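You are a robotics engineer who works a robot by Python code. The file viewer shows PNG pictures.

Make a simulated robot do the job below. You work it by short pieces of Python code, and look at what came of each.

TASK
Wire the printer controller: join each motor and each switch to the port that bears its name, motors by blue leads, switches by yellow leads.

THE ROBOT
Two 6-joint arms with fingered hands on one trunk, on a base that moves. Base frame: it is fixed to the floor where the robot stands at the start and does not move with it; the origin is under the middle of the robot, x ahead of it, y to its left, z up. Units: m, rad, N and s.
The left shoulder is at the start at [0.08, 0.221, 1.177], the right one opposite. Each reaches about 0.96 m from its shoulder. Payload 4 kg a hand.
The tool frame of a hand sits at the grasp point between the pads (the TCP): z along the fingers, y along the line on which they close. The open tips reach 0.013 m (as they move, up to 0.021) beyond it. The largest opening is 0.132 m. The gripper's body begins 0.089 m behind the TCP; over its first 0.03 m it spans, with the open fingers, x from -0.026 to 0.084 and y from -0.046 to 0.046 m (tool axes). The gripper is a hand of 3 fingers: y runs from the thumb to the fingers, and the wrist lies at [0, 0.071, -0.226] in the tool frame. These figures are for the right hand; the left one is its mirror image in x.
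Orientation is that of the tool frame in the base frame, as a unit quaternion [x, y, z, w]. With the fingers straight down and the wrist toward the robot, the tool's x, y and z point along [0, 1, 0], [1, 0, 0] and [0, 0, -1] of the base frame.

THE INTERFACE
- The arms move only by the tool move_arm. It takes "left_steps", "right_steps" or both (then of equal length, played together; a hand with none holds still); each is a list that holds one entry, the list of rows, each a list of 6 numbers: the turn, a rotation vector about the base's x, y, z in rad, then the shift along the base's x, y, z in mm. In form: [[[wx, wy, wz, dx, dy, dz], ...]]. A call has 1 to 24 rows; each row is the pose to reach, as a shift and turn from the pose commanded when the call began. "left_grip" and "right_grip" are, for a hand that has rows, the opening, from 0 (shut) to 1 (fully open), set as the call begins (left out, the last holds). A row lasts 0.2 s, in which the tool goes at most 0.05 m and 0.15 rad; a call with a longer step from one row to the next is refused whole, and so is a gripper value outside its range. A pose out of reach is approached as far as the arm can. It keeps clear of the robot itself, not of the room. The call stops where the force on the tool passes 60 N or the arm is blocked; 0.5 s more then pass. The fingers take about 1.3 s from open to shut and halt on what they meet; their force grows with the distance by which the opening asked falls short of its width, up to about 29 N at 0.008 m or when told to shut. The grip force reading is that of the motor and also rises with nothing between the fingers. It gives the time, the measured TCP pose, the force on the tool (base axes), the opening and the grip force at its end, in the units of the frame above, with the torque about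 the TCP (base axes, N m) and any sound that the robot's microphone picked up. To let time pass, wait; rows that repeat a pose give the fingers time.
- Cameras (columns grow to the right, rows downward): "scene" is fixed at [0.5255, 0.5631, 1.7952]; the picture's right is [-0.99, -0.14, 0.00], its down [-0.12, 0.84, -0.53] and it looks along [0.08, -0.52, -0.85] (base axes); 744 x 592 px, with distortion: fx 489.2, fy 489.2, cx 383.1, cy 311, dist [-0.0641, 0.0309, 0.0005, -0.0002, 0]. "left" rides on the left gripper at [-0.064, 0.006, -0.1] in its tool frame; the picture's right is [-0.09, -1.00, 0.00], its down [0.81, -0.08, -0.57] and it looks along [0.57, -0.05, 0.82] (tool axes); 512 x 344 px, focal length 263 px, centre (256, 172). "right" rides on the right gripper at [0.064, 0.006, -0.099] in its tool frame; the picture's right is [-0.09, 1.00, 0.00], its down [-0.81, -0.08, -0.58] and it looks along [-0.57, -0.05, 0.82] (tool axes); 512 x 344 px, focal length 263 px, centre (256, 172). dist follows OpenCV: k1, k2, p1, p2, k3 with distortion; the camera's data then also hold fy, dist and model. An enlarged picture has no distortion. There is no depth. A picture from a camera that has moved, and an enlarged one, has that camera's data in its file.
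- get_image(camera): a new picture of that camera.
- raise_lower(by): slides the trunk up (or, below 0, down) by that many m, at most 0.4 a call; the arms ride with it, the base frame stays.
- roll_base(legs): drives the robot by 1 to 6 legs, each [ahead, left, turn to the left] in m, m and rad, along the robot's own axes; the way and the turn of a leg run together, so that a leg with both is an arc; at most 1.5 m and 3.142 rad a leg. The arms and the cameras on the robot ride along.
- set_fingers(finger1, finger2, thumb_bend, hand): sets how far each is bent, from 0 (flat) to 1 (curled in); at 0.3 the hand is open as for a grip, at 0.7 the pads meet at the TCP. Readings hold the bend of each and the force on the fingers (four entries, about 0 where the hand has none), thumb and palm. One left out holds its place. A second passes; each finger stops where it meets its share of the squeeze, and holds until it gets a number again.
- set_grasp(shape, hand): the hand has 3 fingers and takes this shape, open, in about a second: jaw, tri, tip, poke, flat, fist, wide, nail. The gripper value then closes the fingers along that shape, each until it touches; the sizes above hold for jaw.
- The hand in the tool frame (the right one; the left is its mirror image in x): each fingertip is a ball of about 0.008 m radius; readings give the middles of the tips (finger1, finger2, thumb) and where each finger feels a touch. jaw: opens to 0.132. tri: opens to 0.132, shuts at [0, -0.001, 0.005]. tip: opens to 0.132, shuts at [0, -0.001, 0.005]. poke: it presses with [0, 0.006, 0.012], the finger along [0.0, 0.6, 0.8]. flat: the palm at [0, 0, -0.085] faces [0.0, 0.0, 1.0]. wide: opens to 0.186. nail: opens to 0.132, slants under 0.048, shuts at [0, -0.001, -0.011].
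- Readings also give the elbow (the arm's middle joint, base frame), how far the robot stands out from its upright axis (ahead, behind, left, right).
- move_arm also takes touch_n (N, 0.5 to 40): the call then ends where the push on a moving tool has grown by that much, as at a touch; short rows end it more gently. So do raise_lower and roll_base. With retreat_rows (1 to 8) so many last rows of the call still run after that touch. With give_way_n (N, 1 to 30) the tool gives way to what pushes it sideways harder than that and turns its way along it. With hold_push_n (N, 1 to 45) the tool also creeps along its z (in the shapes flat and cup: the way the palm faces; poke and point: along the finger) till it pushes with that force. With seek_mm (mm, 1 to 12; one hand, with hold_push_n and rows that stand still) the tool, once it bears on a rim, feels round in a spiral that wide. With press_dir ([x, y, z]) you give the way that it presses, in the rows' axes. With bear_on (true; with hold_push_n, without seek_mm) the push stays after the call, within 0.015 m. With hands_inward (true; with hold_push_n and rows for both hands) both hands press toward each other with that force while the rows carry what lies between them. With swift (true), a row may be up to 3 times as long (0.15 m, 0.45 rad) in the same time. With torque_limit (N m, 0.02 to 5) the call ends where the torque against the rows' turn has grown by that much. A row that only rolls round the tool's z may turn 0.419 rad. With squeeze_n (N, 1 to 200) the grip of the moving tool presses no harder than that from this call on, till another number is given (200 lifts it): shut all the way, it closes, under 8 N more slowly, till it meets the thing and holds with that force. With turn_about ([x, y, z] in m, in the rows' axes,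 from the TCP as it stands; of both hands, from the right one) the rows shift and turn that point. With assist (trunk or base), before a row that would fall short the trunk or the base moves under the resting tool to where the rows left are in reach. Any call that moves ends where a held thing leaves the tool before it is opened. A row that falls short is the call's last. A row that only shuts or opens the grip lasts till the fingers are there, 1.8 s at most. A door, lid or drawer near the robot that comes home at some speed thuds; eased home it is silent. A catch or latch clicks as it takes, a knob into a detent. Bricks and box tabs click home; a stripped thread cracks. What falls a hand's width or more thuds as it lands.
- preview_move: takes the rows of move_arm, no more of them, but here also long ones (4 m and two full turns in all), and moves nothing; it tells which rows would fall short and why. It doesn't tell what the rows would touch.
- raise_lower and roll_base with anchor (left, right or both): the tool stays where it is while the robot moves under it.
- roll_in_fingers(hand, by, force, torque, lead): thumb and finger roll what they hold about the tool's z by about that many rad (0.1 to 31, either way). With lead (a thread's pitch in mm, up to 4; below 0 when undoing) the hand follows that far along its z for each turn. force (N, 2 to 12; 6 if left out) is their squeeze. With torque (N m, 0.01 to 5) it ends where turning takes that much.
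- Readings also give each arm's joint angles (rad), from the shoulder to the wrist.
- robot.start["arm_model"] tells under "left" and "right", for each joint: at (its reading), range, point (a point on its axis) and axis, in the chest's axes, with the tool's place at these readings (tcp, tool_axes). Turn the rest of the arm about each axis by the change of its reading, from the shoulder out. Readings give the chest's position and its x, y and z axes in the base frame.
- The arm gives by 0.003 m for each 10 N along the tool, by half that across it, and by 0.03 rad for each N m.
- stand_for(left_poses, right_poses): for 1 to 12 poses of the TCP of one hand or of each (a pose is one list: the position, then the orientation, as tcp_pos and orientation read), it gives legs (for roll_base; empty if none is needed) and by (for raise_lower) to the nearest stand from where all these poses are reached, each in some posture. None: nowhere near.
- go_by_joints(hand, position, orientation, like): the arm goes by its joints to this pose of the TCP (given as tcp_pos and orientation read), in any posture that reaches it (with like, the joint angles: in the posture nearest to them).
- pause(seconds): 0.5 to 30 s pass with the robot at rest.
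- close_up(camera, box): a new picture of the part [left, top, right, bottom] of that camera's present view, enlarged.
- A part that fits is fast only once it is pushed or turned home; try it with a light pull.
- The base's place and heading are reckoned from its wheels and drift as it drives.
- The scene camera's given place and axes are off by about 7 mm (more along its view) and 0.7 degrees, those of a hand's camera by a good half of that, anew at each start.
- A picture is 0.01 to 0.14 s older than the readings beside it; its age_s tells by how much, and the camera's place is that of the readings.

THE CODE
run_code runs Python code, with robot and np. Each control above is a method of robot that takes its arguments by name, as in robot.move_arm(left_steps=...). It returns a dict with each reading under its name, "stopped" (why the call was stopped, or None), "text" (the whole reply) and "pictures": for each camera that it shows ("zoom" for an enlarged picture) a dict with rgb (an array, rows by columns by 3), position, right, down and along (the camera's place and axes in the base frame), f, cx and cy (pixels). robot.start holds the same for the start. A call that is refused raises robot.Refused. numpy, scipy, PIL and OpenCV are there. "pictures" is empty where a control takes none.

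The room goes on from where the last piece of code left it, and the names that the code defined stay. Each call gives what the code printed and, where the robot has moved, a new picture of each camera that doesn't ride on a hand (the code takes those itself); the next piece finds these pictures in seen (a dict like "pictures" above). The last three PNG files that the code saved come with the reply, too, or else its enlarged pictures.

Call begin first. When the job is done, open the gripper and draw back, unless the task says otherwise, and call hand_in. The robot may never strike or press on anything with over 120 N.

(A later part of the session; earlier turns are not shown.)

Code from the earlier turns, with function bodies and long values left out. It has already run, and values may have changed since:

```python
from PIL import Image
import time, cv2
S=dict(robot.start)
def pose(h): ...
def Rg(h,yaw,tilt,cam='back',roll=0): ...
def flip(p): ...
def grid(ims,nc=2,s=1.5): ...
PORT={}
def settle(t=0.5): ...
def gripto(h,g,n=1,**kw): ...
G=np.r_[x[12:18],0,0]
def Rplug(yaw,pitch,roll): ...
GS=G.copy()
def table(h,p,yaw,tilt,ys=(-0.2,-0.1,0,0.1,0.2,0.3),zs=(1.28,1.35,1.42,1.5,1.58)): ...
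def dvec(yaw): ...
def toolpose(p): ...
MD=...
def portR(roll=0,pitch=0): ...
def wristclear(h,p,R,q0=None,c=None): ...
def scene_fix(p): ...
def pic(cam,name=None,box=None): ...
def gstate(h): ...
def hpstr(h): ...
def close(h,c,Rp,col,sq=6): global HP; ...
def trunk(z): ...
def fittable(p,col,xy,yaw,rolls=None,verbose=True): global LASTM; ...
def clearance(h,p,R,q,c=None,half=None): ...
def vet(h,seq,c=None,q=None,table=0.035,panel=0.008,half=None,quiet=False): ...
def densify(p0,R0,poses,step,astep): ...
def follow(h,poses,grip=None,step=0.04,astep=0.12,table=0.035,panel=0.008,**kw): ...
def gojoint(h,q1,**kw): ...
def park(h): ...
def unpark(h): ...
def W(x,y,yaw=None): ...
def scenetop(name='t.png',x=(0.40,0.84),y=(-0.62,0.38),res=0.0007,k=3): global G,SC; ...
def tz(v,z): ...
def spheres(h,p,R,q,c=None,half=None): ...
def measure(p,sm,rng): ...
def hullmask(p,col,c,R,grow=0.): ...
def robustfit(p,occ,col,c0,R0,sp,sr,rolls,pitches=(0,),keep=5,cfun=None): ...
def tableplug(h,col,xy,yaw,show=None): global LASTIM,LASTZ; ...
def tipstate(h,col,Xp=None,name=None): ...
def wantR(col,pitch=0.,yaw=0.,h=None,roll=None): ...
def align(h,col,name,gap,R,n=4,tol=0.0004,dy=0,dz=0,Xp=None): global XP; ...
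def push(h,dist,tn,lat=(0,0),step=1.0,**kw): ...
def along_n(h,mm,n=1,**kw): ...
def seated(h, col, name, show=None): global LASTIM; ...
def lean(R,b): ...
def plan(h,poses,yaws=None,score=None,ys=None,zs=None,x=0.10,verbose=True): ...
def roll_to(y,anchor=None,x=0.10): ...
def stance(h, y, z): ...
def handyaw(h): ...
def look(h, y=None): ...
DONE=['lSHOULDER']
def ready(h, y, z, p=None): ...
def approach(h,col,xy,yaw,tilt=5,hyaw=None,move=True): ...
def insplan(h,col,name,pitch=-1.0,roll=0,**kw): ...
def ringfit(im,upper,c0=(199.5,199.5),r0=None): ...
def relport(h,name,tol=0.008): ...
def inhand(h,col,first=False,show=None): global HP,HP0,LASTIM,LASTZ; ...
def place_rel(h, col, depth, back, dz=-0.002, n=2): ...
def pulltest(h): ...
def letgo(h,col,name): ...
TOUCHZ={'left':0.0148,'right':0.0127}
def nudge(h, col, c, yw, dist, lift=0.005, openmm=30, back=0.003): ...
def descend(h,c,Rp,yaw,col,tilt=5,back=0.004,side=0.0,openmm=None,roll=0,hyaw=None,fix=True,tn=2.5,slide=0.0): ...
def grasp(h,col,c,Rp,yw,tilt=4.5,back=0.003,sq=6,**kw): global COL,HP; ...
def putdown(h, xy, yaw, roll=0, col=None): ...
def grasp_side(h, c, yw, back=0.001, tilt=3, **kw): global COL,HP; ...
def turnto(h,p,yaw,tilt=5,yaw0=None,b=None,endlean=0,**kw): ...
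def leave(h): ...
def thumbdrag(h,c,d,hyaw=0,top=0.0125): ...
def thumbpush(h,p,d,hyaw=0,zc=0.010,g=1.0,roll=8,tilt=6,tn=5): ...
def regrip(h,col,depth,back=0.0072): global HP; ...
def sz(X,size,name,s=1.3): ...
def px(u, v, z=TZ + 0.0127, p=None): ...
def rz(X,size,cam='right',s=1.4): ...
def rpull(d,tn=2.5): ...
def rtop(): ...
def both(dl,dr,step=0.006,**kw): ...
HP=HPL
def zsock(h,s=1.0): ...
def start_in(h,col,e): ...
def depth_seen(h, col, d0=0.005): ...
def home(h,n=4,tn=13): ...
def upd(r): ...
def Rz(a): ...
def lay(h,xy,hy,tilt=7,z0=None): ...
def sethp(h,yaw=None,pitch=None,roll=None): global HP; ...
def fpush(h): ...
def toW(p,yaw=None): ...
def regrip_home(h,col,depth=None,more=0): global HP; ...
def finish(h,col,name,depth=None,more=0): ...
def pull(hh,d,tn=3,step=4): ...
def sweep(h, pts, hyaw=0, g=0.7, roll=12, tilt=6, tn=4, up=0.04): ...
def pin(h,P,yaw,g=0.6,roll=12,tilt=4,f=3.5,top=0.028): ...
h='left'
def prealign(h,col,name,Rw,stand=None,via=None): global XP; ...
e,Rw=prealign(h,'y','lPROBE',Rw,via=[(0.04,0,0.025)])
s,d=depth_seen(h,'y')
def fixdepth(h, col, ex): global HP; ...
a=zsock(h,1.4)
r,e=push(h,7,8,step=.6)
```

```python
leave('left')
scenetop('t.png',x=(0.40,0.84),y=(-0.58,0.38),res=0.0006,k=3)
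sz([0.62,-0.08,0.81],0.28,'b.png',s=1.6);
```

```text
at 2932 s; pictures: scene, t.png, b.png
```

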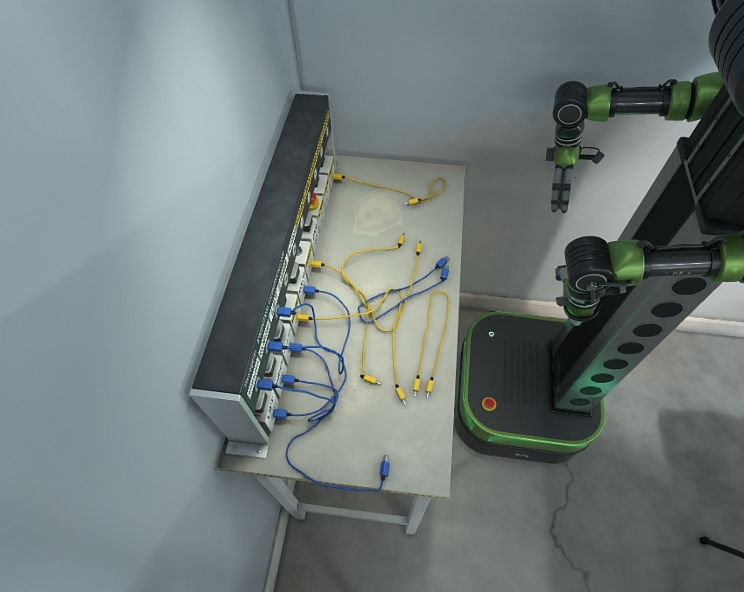

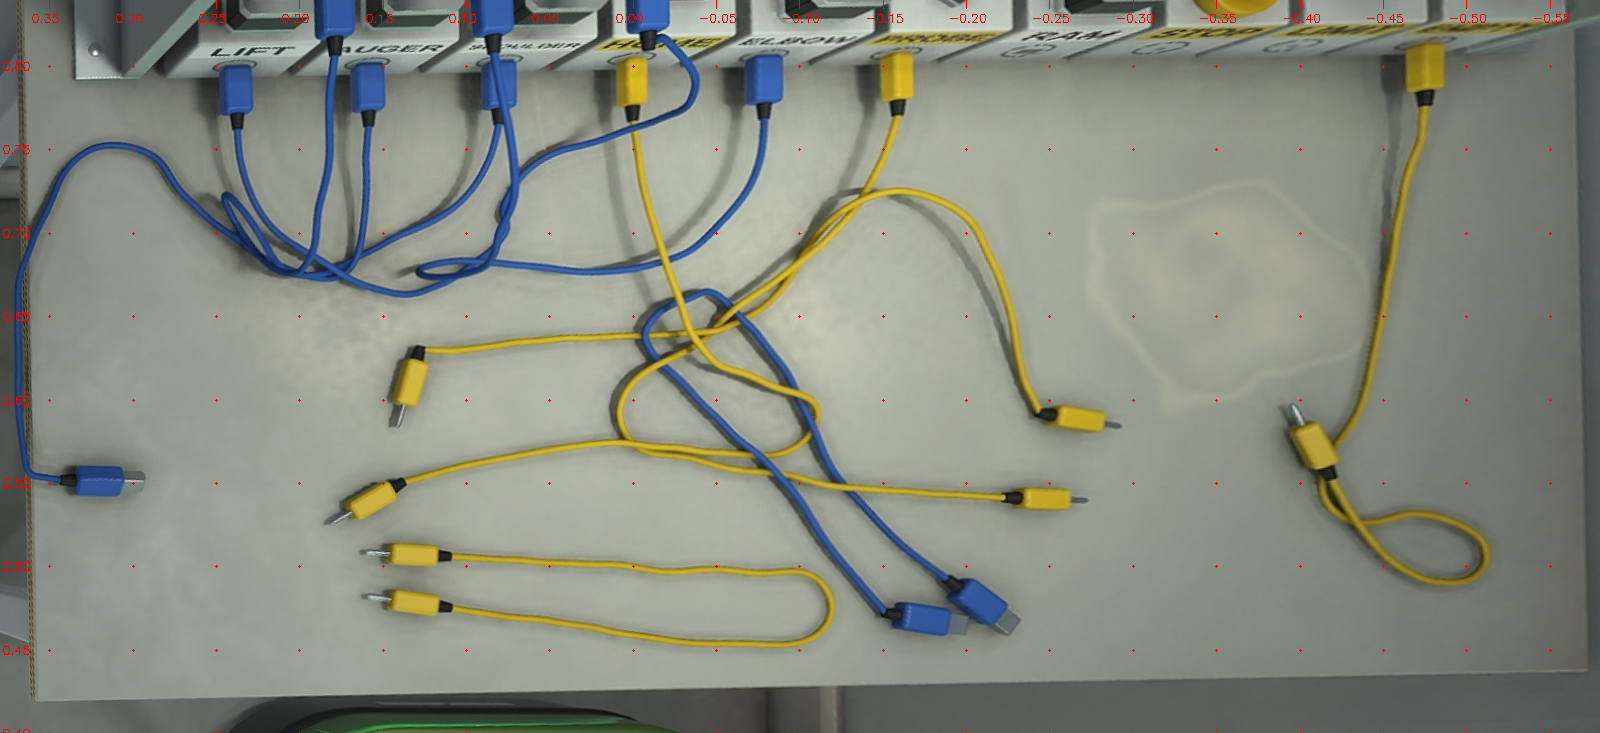

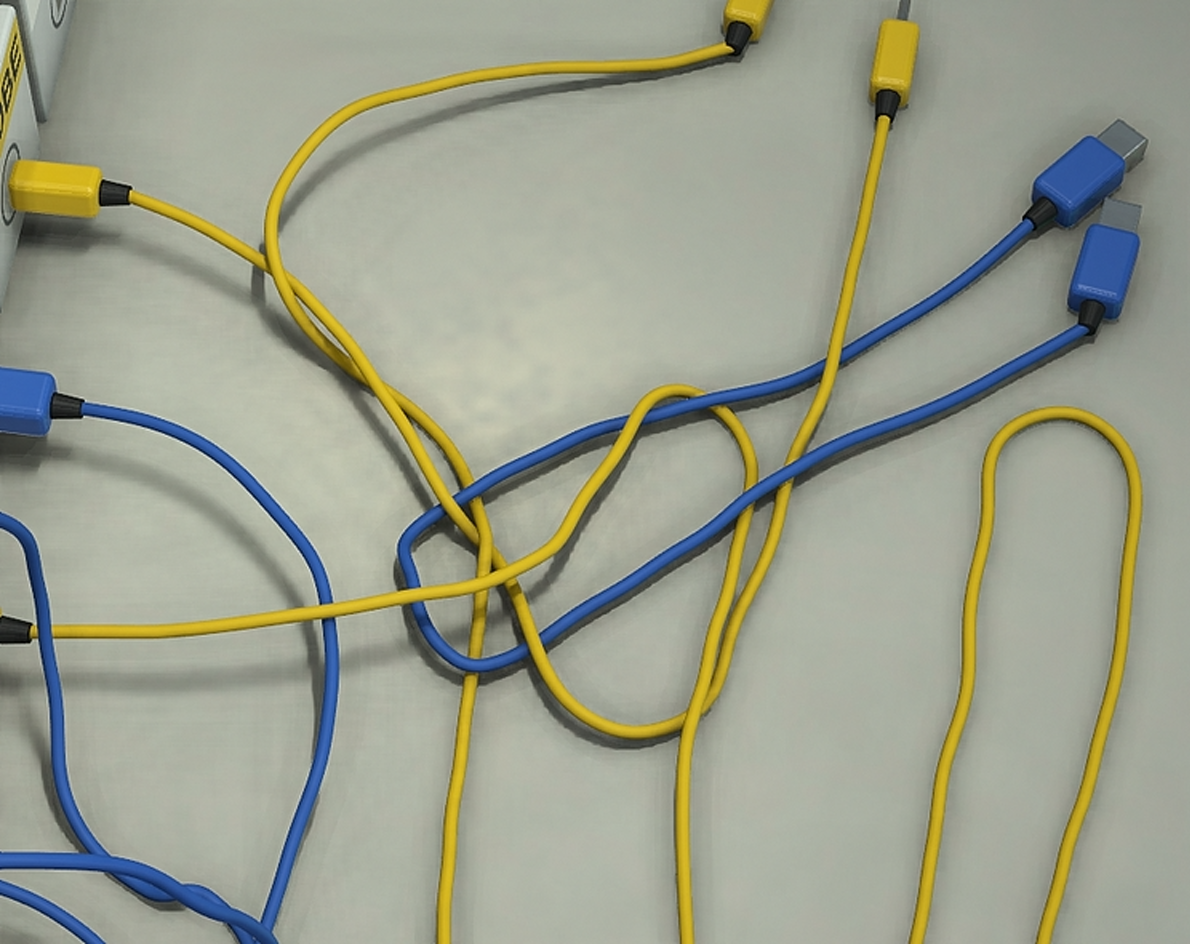

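```python
YS=(-0.21,-0.1,0,0.1,0.2)
for p,yy in (([0.595,-0.273,0.815],-97),([0.595,-0.273,0.86],-97),([0.62,-0.29,0.85],-60),([0.66,-0.32,0.85],-25),([0.78,-0.383,0.833],0)):
    table('right',np.array(p),yy,5,ys=YS,zs=(1.38,1.42,1.46,1.5,1.54,1.58))
```

```text
right [ 0.595 -0.273  0.815] -97 5   y: (-0.21, -0.1, 0, 0.1, 0.2)
1.38    -     -     -     -     - 
1.42    -     -     -     -     - 
1.46    -     -     -     -   0.04
1.5  0.10  0.01  0.00  0.06  0.17
1.54 -0.09  0.19  0.18  0.16    - 
1.58    -     -     -     -     - 
right [ 0.595 -0.273  0.86 ] -97 5   y: (-0.21, -0.1, 0, 0.1, 0.2)
1.38    -     -     -     -     - 
1.42    -     -     -     -     - 
1.46    -     -     -     -     - 
1.5    -     -     -     -   0.02
1.54  0.08    -     -   0.04  0.21
1.58  0.09  0.16  0.15  0.23    - 
right [ 0.62 -0.29  0.85] -60 5   y: (-0.21, -0.1, 0, 0.1, 0.2)
1.38    -     -     -     -     - 
1.42    -     -     -     -   0.07
1.46    -     -     -   0.03  0.17
1.5    -     -   0.03  0.14  0.30
1.54  0.15  0.11  0.16  0.27  0.21
1.58    -   0.22  0.30  0.12    - 
right [ 0.66 -0.32  0.85] -25 5   y: (-0.21, -0.1, 0, 0.1, 0.2)
1.38    -     -   0.09  0.23  0.38
1.42    -   0.05  0.17  0.32  0.47
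1.46  0.07  0.15  0.27  0.41  0.57
1.5  0.19  0.25  0.37  0.51  0.49
1.54  0.34  0.38  0.48  0.48  0.13
1.58    -   0.23  0.28  0.06    - 
right [ 0.78  -0.383  0.833] 0 5   y: (-0.21, -0.1, 0, 0.1, 0.2)
1.38  0.39  0.48  0.61  0.46    - 
1.42  0.42  0.52  0.47  0.20    - 
1.46  0.05  0.27  0.17    -     - 
1.5    -     -     -     -     - 
1.54    -     -     -     -     - 
1.58    -     -     -     -     -
at 2932 s; pictures: none, as the robot has not moved
```

```python
import inspect
scenetop('top.png',x=(0.40,0.84),y=(-0.58,0.38),res=0.0006)
```

```text
at 2932 s; pictures: top.png
```

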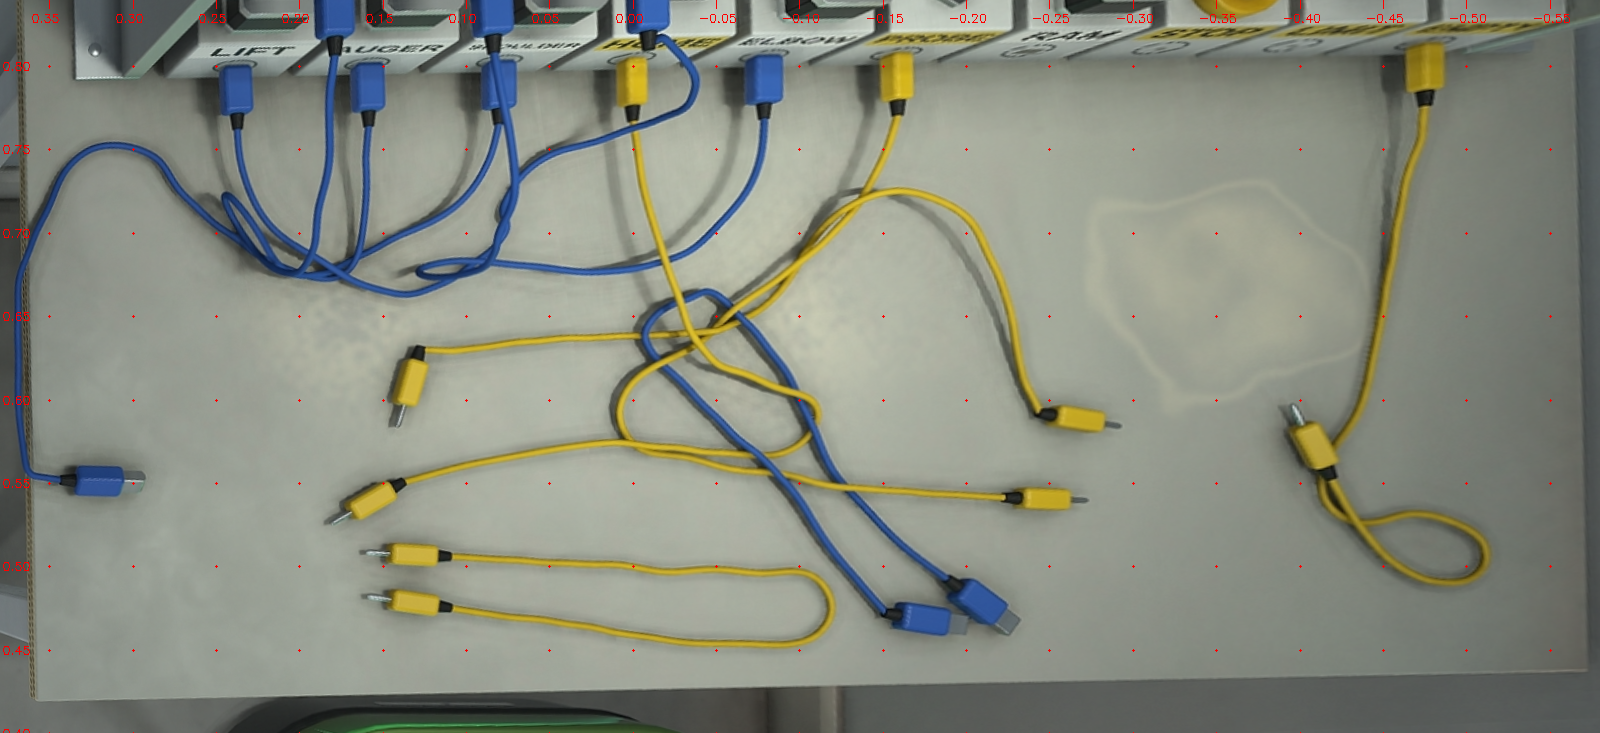

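```python
print({k:v.round(3) for k,v in PORT.items()});print(G,GS,S['robot x, y, heading'],MD,TOUCHZ)
Image.fromarray(pic('scene')['rgb']).resize((1488,1184),Image.BICUBIC).save('s.png')
```

```text
{'uSHOULDER': array([0.802, 0.241, 0.979]), 'lLIFT': array([0.802, 0.241, 0.827]), 'uELBOW': array([0.804, 0.163, 0.979]), 'lAUGER': array([0.804, 0.163, 0.827]), 'uLIFT': array([0.806, 0.085, 0.979]), 'lSHOULDER': array([0.806, 0.085, 0.827]), 'uRAM': array([0.807, 0.007, 0.979]), 'lHOME': array([0.807, 0.007, 0.827]), 'uAUGER': array([ 0.809, -0.071,  0.979]), 'lELBOW': array([ 0.809, -0.071,  0.827]), 'uHOME': array([ 0.811, -0.149,  0.979]), 'lPROBE': array([ 0.811, -0.149,  0.827]), 'uLIMIT': array([ 0.812, -0.227,  0.979]), 'lRAM': array([ 0.812, -0.227,  0.827]), 'uPROBE': array([ 0.814, -0.305,  0.979]), 'lSTOP': array([ 0.814, -0.305,  0.827]), 'uEMPTY': array([ 0.816, -0.383,  0.979]), 'lLIMIT': array([ 0.816, -0.383,  0.827]), 'uSTOP': array([ 0.817, -0.461,  0.979]), 'lEMPTY': array([ 0.817, -0.461,  0.827])}
[ 0.8106 -0.1489  0.0214  0.078   0.9786  0.8265  0.      0.    ] [ 0.8031 -0.1456  0.0193  0.078   0.9786  0.8265  0.      0.    ] [0.1067, -0.2072, -0.006] {'b': {'L': 0.0275, 'W': 0.0163, 'H': 0.0127, 'r': 0.0024, 't': 0.027, 'w': 0.012, 'h': 0.008, 'ch': 0.002, 'b0': 0.0043, 'b1': 0.0031, 'bl': 0.023}, 'y': {'L': 0.027, 'W': 0.012, 'H': 0.012, 'r': 0.0017, 't': 0.0276, 'w': 0.0034, 'h': 0.0035, 'ch': 0.002, 'b0': 0.0041, 'b1': 0.0029, 'bl': 0.023}} {'left': 0.0148, 'right': 0.0127}
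at 2932 s; pictures: s.png
```

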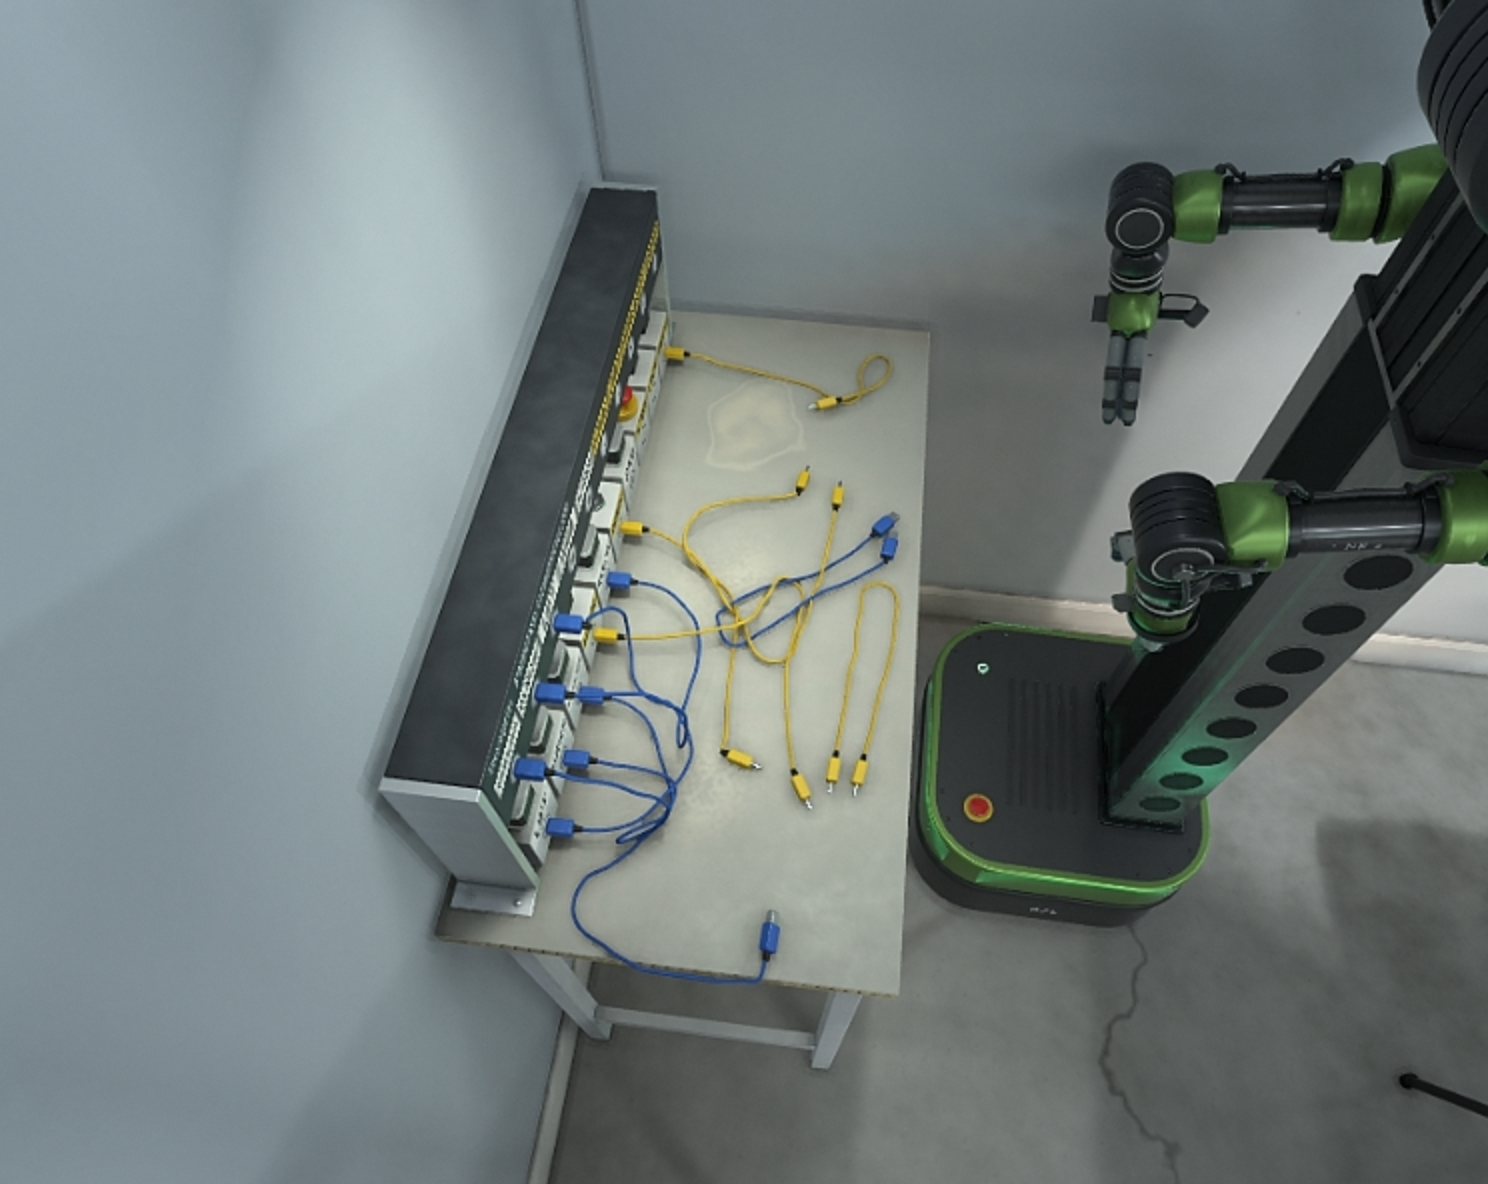

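```python
h='right'
ready(h,0.05,1.54)
xy,yw=W(0.588,-0.27,-97)
print(xy,yw)
for z in (0.815,0.855,0.90): table(h,np.r_[xy,z],yw,5,ys=(-0.1,0,0.05,0.1,0.15),zs=(1.5,1.54,1.58))
print(S['chest position'],S['robot x, y, heading'])
```

```text
loc 7 ports; d [0.0025 0.001  0.0018 0.0009 0.0014 0.0004 0.0011] med res mm 0.017
[ 0.5985 -0.2733] -96.77632187415708
right [ 0.598 -0.273  0.815] -96.77632187415708 5   y: (-0.1, 0, 0.05, 0.1, 0.15)
1.5  0.01  0.01  0.03  0.07  0.14
1.54  0.20  0.19  0.23  0.11    - 
1.58    -     -     -     -     - 
right [ 0.598 -0.273  0.855] -96.77632187415708 5   y: (-0.1, 0, 0.05, 0.1, 0.15)
1.5    -     -     -     -     - 
1.54  0.01  0.01  0.03  0.07  0.14
1.58  0.20  0.19  0.23  0.11    - 
right [ 0.598 -0.273  0.9  ] -96.77632187415708 5   y: (-0.1, 0, 0.05, 0.1, 0.15)
1.5    -     -     -     -     - 
1.54    -     -     -     -     - 
1.58    -     -   0.01  0.05  0.11
[0.1102, 0.0492, 1.5302] [0.1108, 0.0492, 0.006]
at 2941 s; pictures: scene, 4468_zoom.png, 4469_zoom.png, 4470_zoom.png
```

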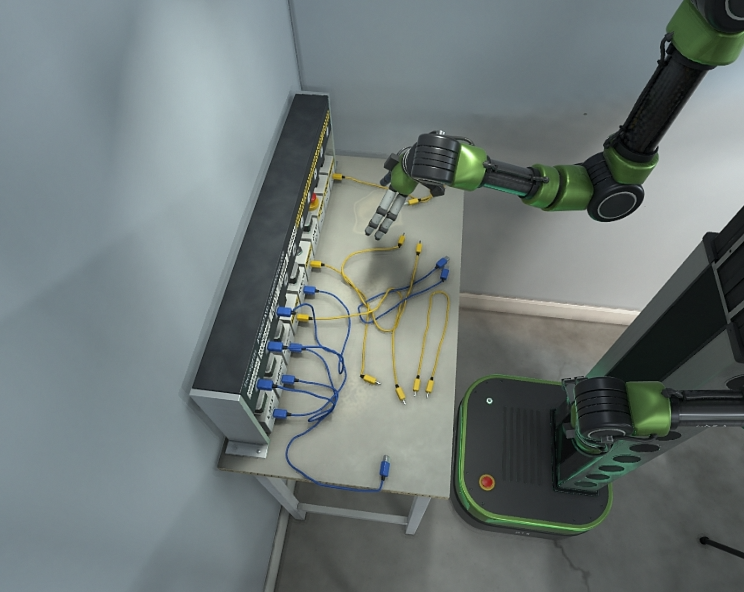

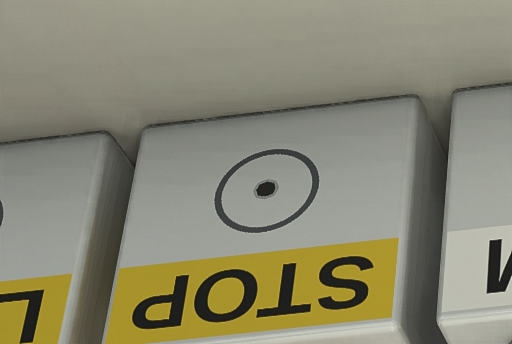

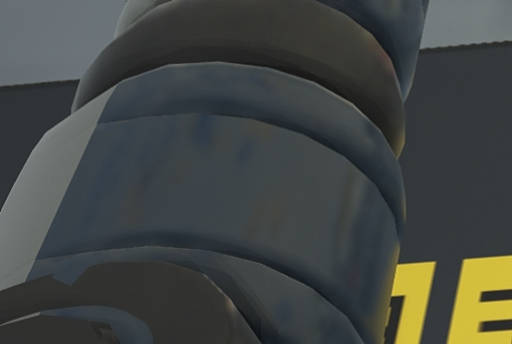

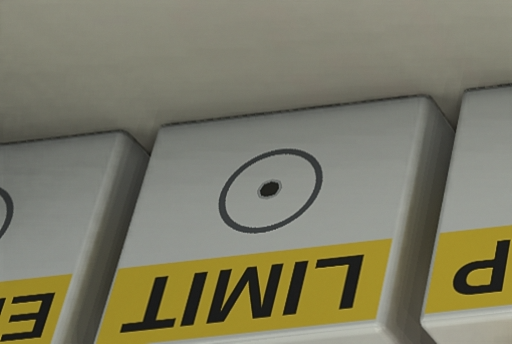

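```python
for z in (0.815,0.835,0.855,0.87): table(h,np.r_[xy,z],yw,5,ys=(-0.05,0,0.05,0.08),zs=(1.54,1.55,1.56,1.57))
gripto(h,0.36);trunk(1.58)
turnto(h,np.r_[xy,0.87],yw,5)
trunk(1.565);settle()
follow(h,[(np.r_[xy,0.855]-0.003*dvec(yw),Rg(h,yw,5))],table=0.02,panel=0.003);settle()
c,Rp,yw=tableplug(h,'y',xy,yw)
Image.fromarray(grid([cv2.resize(flip(pic(h))['rgb'],None,fx=1.5,fy=1.5),LASTIM],2,1)).save('a.png')
```

```text
right [ 0.598 -0.273  0.815] -96.77632187415708 5   y: (-0.05, 0, 0.05, 0.08)
1.54  0.19  0.19  0.23  0.19
1.55  0.24  0.23  0.13 -0.05
1.56  0.09  0.05    -     - 
1.57    -     -     -     - 
right [ 0.598 -0.273  0.835] -96.77632187415708 5   y: (-0.05, 0, 0.05, 0.08)
1.54  0.08  0.09  0.12  0.14
1.55  0.13  0.14  0.17  0.20
1.56  0.19  0.19  0.23  0.19
1.57  0.24  0.23  0.13 -0.05
right [ 0.598 -0.273  0.855] -96.77632187415708 5   y: (-0.05, 0, 0.05, 0.08)
1.54  0.00  0.01  0.03  0.05
1.55  0.04  0.05  0.07  0.09
1.56  0.08  0.09  0.12  0.14
1.57  0.13  0.14  0.17  0.20
right [ 0.598 -0.273  0.87 ] -96.77632187415708 5   y: (-0.05, 0, 0.05, 0.08)
1.54    -     -     -     - 
1.55    -     -   0.01  0.03
1.56  0.02  0.03  0.05  0.07
1.57  0.06  0.07  0.09  0.12
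table fit q 0.72 out 0.000 [ 0.5992 -0.2701  0.8089] yaw,pitch(down),roll [-98.9  -0.5   3.8]
at 2952 s; pictures: scene, a.png
```

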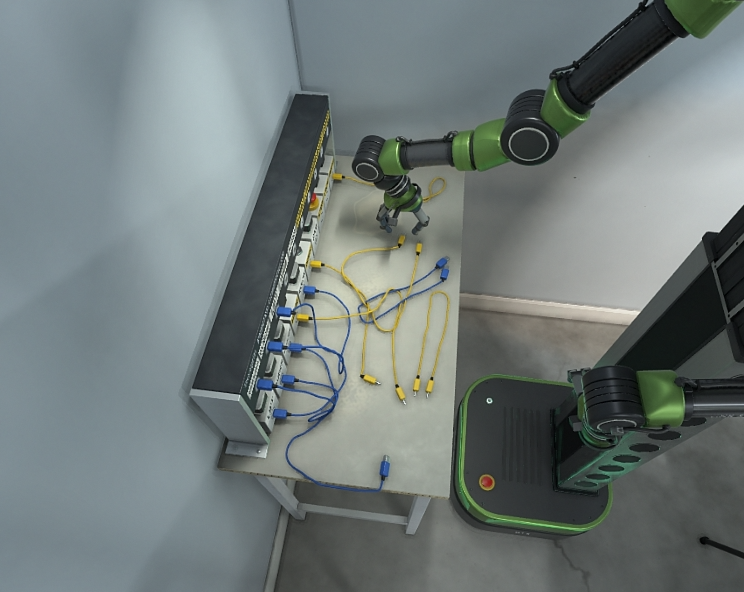

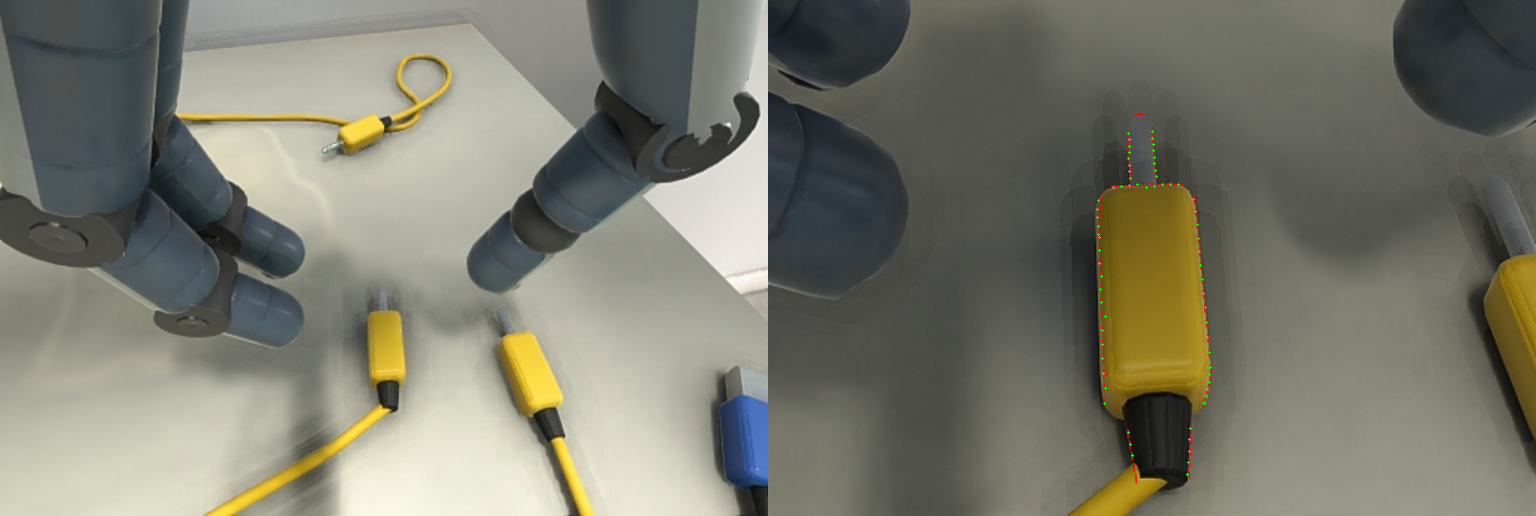

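```python
r=upd(robot.raise_lower(by=-0.018,anchor=h));settle()
grasp(h,'y',c,Rplug(np.radians(yw),0,0),yw,back=0.003,tilt=4.5)
```

```text
down: err [1.1 2. ] z-TZ 12.4 F [-0.47, 0.12, 0.96] [1.5, 0.0, 0.0, 0.1, 0.0, 0.0] touched
t 2971.5 w 0.008 ff [3.5, 3.2, 0.1, 0.1, 6.6, 0.0] tips [[0.0119, 0.0137, 0.006], [-0.0118, 0.0143, 0.0046], [0.0002, -0.0117, 0.0042]] touch [[0.0119, 0.0063, 0.0049], [-0.0114, 0.0072, 0.0051], [0.0002, -0.0065, 0.004]]
q 0.67 out 0.000 in hand: fwd,left,up [-0.3  0.1 -7.9] yaw 1.1 pitch(down) 3.1 roll 4.3
at 2972 s; pictures: scene, a.png
```

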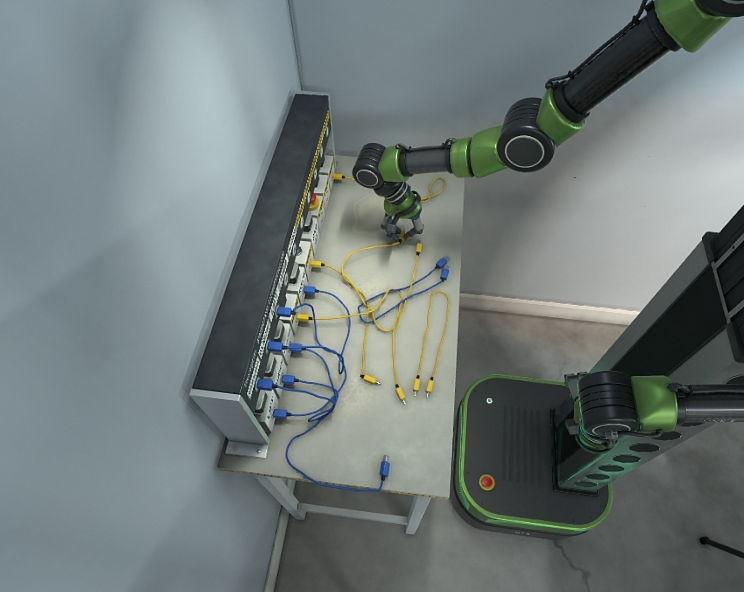

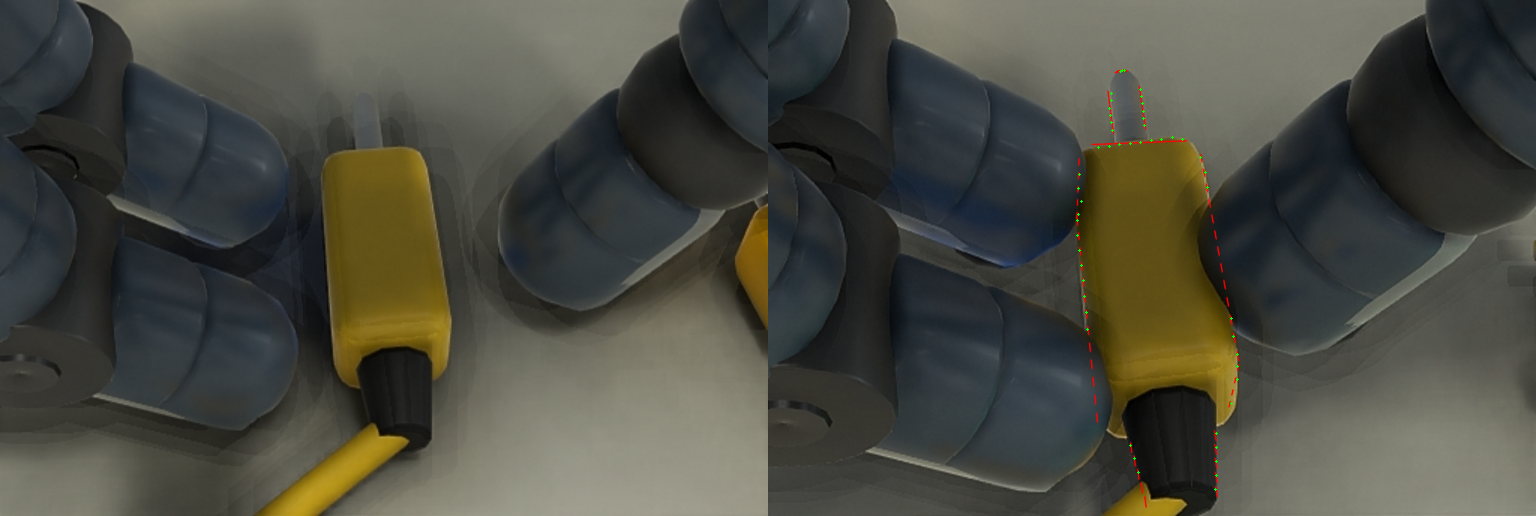

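```python
gripto(h,0.0,squeeze_n=8);settle()
print(S['chest position'],pose(h)[0])
for p_,y_ in (([0.63,-0.33,0.84],-95),([0.66,-0.40,0.84],-95),([0.66,-0.40,0.84],-80),([0.67,-0.40,0.84],-60),([0.68,-0.39,0.85],-30),([0.70,-0.39,0.86],0)): table(h,p_,y_,5,ys=(-0.05,0,0.05),zs=(1.48,1.51,1.53,1.55))
```

```text
[0.1104, 0.0473, 1.5466] [ 0.5969 -0.2693  0.833 ]
right [ 0.63 -0.33  0.84] -95 5   y: (-0.05, 0, 0.05)
1.48    -     -     - 
1.51  0.02  0.05  0.11
1.53  0.12  0.16  0.12
1.55  0.12 -0.09    - 
right [ 0.66 -0.4   0.84] -95 5   y: (-0.05, 0, 0.05)
1.48  0.04  0.12    - 
1.51 -0.09    -     - 
1.53    -     -     - 
1.55    -     -     - 
right [ 0.66 -0.4   0.84] -80 5   y: (-0.05, 0, 0.05)
1.48  0.06  0.12  0.13
1.51  0.18    -     - 
1.53    -     -     - 
1.55    -     -     - 
right [ 0.67 -0.4   0.84] -60 5   y: (-0.05, 0, 0.05)
1.48  0.15  0.22  0.30
1.51  0.28  0.16    - 
1.53 -0.03    -     - 
1.55    -     -     - 
right [ 0.68 -0.39  0.85] -30 5   y: (-0.05, 0, 0.05)
1.48  0.32  0.39  0.47
1.51  0.41  0.48  0.44
1.53  0.46  0.40  0.29
1.55  0.30  0.21 -0.09
right [ 0.7  -0.39  0.86] 0 5   y: (-0.05, 0, 0.05)
1.48  0.61  0.68  0.76
1.51  0.69  0.69  0.62
1.53  0.63  0.59  0.51
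1.55  0.52  0.47  0.37
at 2973 s; pictures: scene
```

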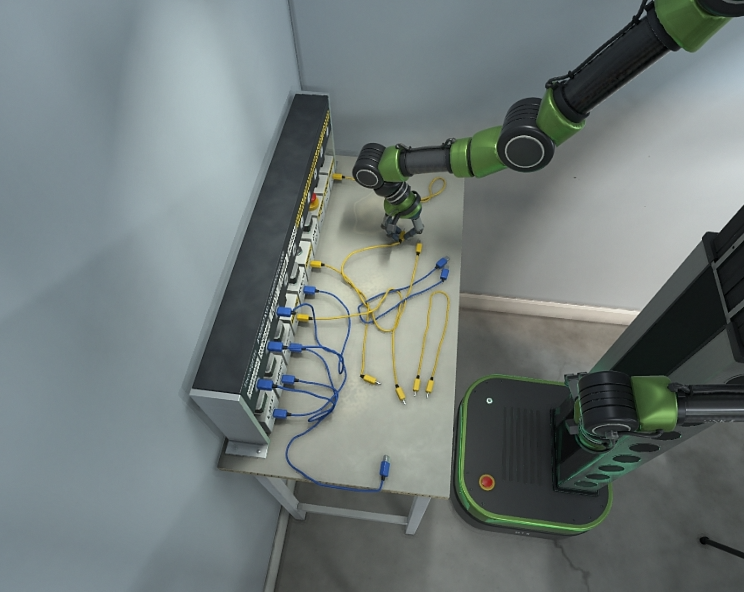

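```python
follow(h,[([0.615,-0.30,0.84],Rg(h,-95,5))],table=0.01,step=0.005,touch_n=4);settle();print(S[h+'_mean force'])
stance(h,0.0,1.52)
follow(h,[([0.645,-0.35,0.84],Rg(h,-88,5))],table=0.01,step=0.005,touch_n=4);settle();print(S[h+'_mean force'])
stance(h,0.0,1.49)
follow(h,[([0.665,-0.395,0.84],Rg(h,-80,5))],table=0.01,step=0.005,touch_n=4);settle();print(S[h+'_mean force']);gstate(h)
scenetop('top.png',x=(0.40,0.84),y=(-0.58,0.38),res=0.0006)
```

```text
[-0.05, 0.5, -0.07]
[-0.19, 0.25, -0.02]
Traceback (most recent call last):
  File "code306", line 4, in <module>
    stance(h,0.0,1.49)
    ~~~~~~^^^^^^^^^^^^
  File "code76", line 37, in stance
    if max(ms)<-0.02: raise RuntimeError('stance path out of reach')
                      ^^^^^^^^^^^^^^^^^^^^^^^^^^^^^^^^^^^^^^^^^^^^^^
RuntimeError: stance path out of reach
at 2983 s; pictures: scene
```

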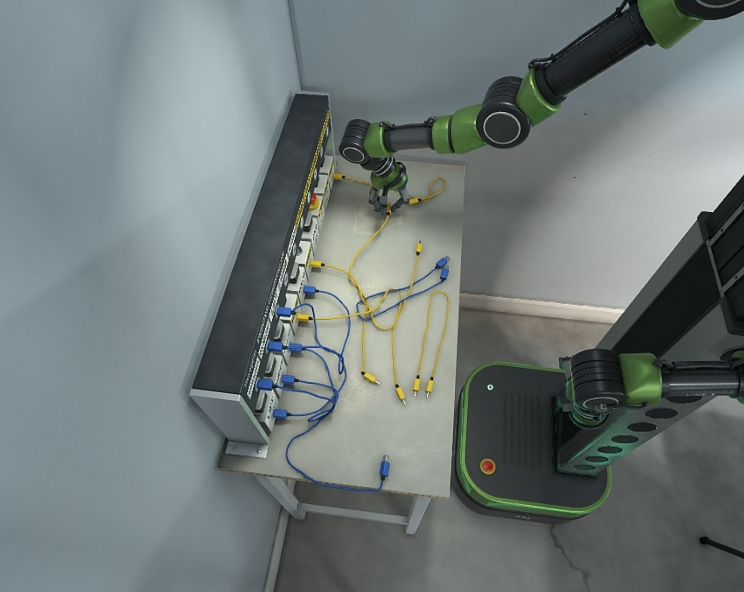

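```python
follow(h,[([0.66,-0.37,0.84],Rg(h,-70,5))],table=0.01,step=0.005,touch_n=4);settle();print(S[h+'_mean force'])
stance(h,0.0,1.49)
follow(h,[([0.675,-0.395,0.84],Rg(h,-60,5))],table=0.01,step=0.005,touch_n=4);settle();print(S[h+'_mean force']);gstate(h)
follow(h,[([0.69,-0.39,0.845],Rg(h,-30,5)),([0.70,-0.38,0.85],Rg(h,0,5))],table=0.01,step=0.005,astep=0.08);settle();print(S[h+'_mean force']);gstate(h)
inhand(h,'y',show='a.png')
scenetop('top.png',x=(0.40,0.84),y=(-0.58,0.38),res=0.0006)
```

```text
[0.25, 0.14, -0.2]
[-0.13, 0.19, -0.52]
t 2989.0 w 0.0079 ff [5.3, 3.8, 0.1, 0.0, 8.9, 0.0] tips [[0.0118, 0.012, 0.0055], [-0.0122, 0.0134, 0.0058], [-0.0001, -0.0124, 0.0044]] touch [[0.011, 0.0069, 0.0043], [-0.0113, 0.0064, 0.0051], [0.0005, -0.0054, 0.0038]]
[0.65, 0.11, -0.09]
t 2992.8 w 0.008 ff [4.9, 4.0, 0.0, 0.1, 8.7, 0.0] tips [[0.0118, 0.012, 0.0055], [-0.0122, 0.0134, 0.0058], [-0.0001, -0.0124, 0.0044]] touch [[0.0117, 0.0072, 0.0048], [-0.0124, 0.0066, 0.0055], [-0.0002, -0.0065, 0.0037]]
q 0.78 out 0.000 in hand: fwd,left,up [-0.3 -0.3 -7.9] yaw 0.9 pitch(down) 2.8 roll 3.0
at 2993 s; pictures: scene, a.png, top.png
```

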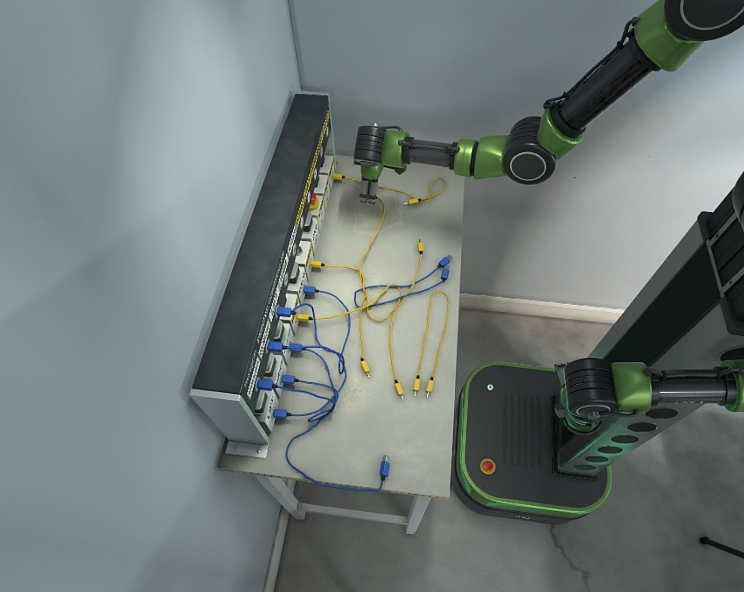

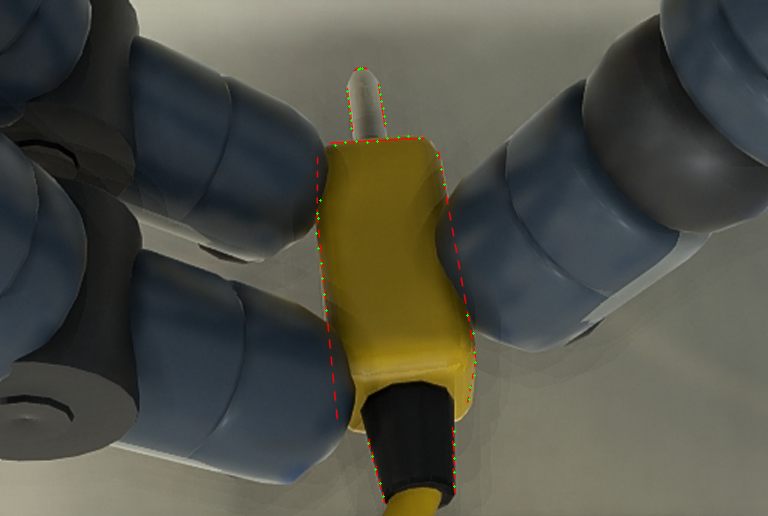

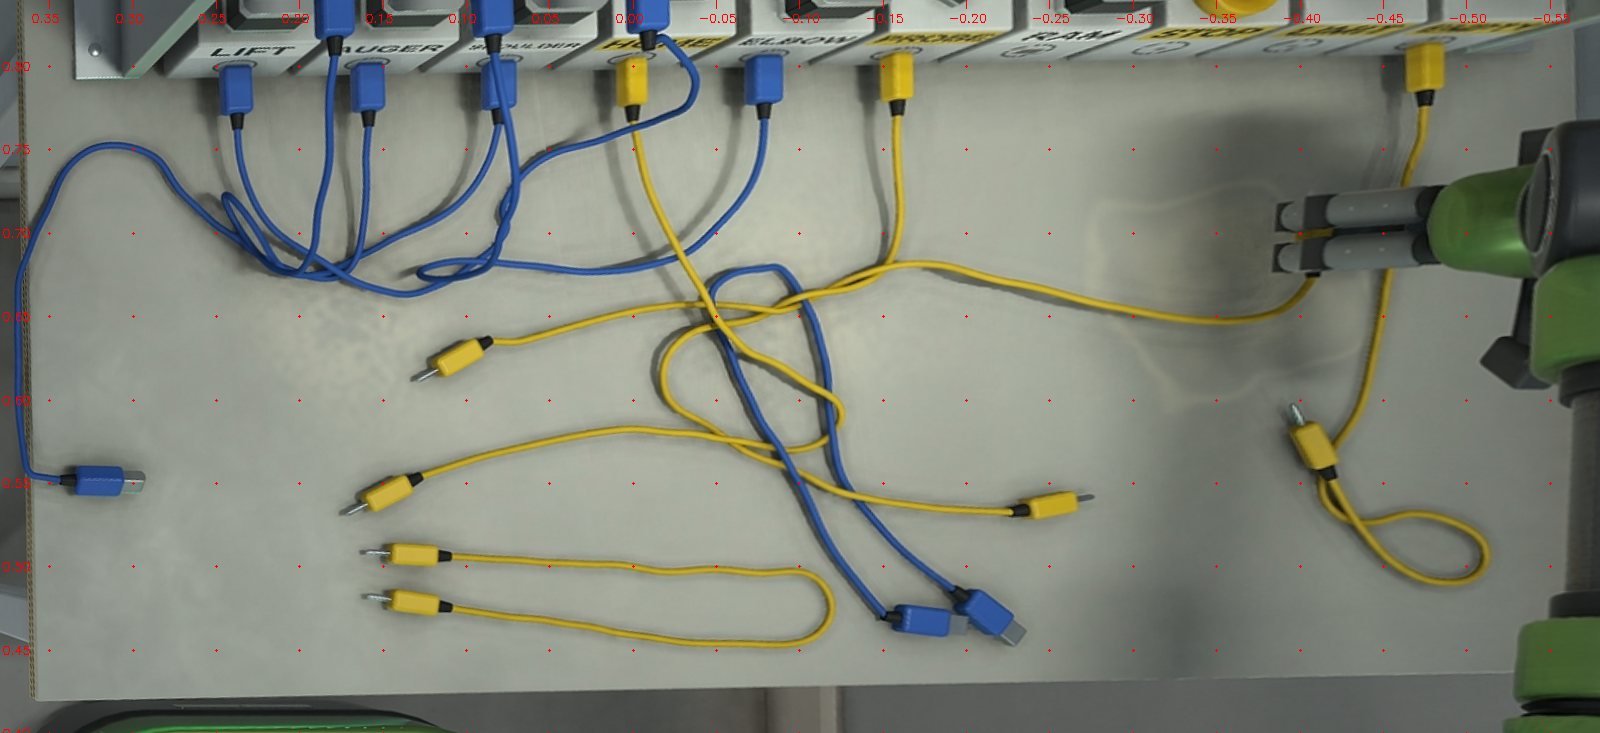

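```python
name='lLIMIT';col='y'
Rw,y,z=insplan(h,col,name,pitch=2.5,roll=0)
e,Rw=prealign(h,col,name,Rw,stand=(y,z))
Image.fromarray(grid([cv2.resize(flip(pic(h))['rgb'],None,fx=1.5,fy=1.5),zsock(h,1.5)],2,1)).save('a.png')
```

```text
stance y 0.00 z 1.42 margin 0.30 [ 0.15  0.74  0.    0.6  -0.72 -1.23 -1.49]
{'e': np.float64(0.0), 'm': np.float64(0.3), 'wrist': np.float64(0.002), 'wz': np.float64(1.058), 'palm': np.float64(0.0035), 'q': array([ 0.15,  0.75,  0.  ,  0.6 , -0.72, -1.23, -1.48])}
loc 2 ports; d [-0.0009 -0.0013 -0.0007  0.0005  0.     -0.     -0.    ] med res mm 0.0
q 0.81 out 0.000 in hand: fwd,left,up [-0.2 -0.3 -7.9] yaw 0.9 pitch(down) 3.1 roll 3.6
q 0.83 out 0.000 in hand: fwd,left,up [-0.3 -0.4 -7.9] yaw 0.8 pitch(down) 3.0 roll 3.8
  seen [-0.4 -1.8 -0.5] tip rel [-14.2   1.3  -0.6] ypr [ 0.2 -2.8  3.1]
  seen [-0.7  0.1  0.2] tip rel [-11.   -0.5  -0.4] ypr [-0.4 -2.3  3.1]
q 0.83 out 0.000 in hand: fwd,left,up [-0.3 -0.4 -7.9] yaw 0.8 pitch(down) 2.9 roll 3.3
  seen [-0.7  0.1  0.2] tip rel [-11.   -0.5  -0.3] ypr [-0.4 -2.4  2.6]
at 3001 s; pictures: scene, a.png
```

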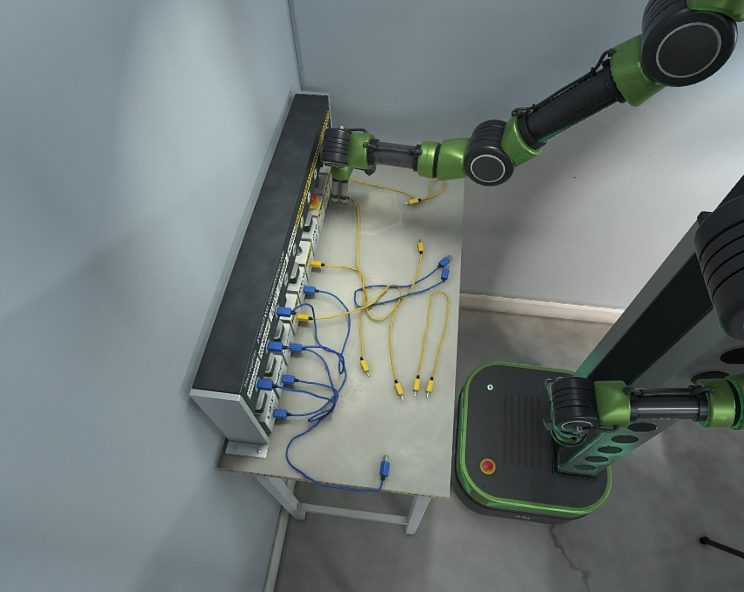

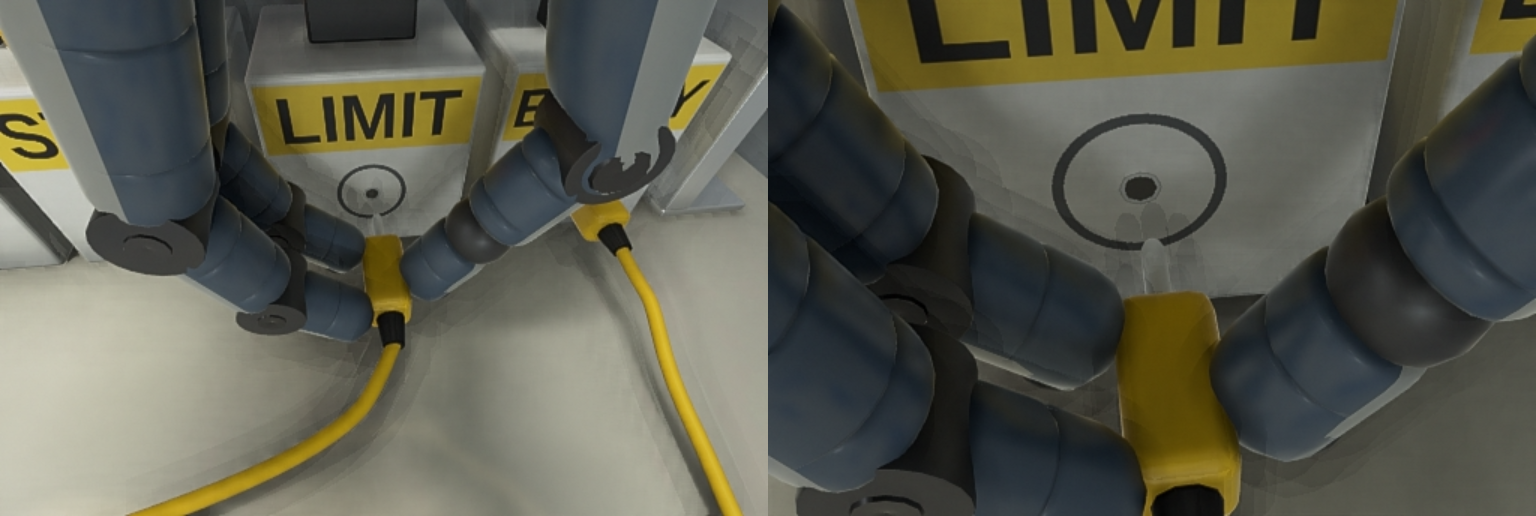

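```python
e=start_in(h,col,e)
print(e)
Image.fromarray(grid([cv2.resize(flip(pic(h))['rgb'],None,fx=1.5,fy=1.5),zsock(h,1.5)],2,1)).save('a.png')
```

```text
push stop [] tip [ 4.5 -0.8  1.8] F [0.38, 0.39, -0.3] ff [5.1, 4.1, 0.1, 0.1, 8.8, 0.0] w 0.008 touch [[0.0106, 0.0071, 0.0053], [-0.0121, 0.0069, 0.0051], [0.0003, -0.0065, 0.0043]]
push full [] tip [ 7.9 -2.5  2.3] F [-2.7, 1.72, 0.16] ff [5.4, 5.5, 0.0, 0.0, 9.0, 0.0] w 0.0079 touch [[0.0108, 0.0064, 0.005], [-0.0116, 0.0073, 0.0042], [0.0005, -0.006, 0.0037]]
[ 0.0079 -0.0025  0.0023]
at 3011 s; pictures: scene, a.png
```

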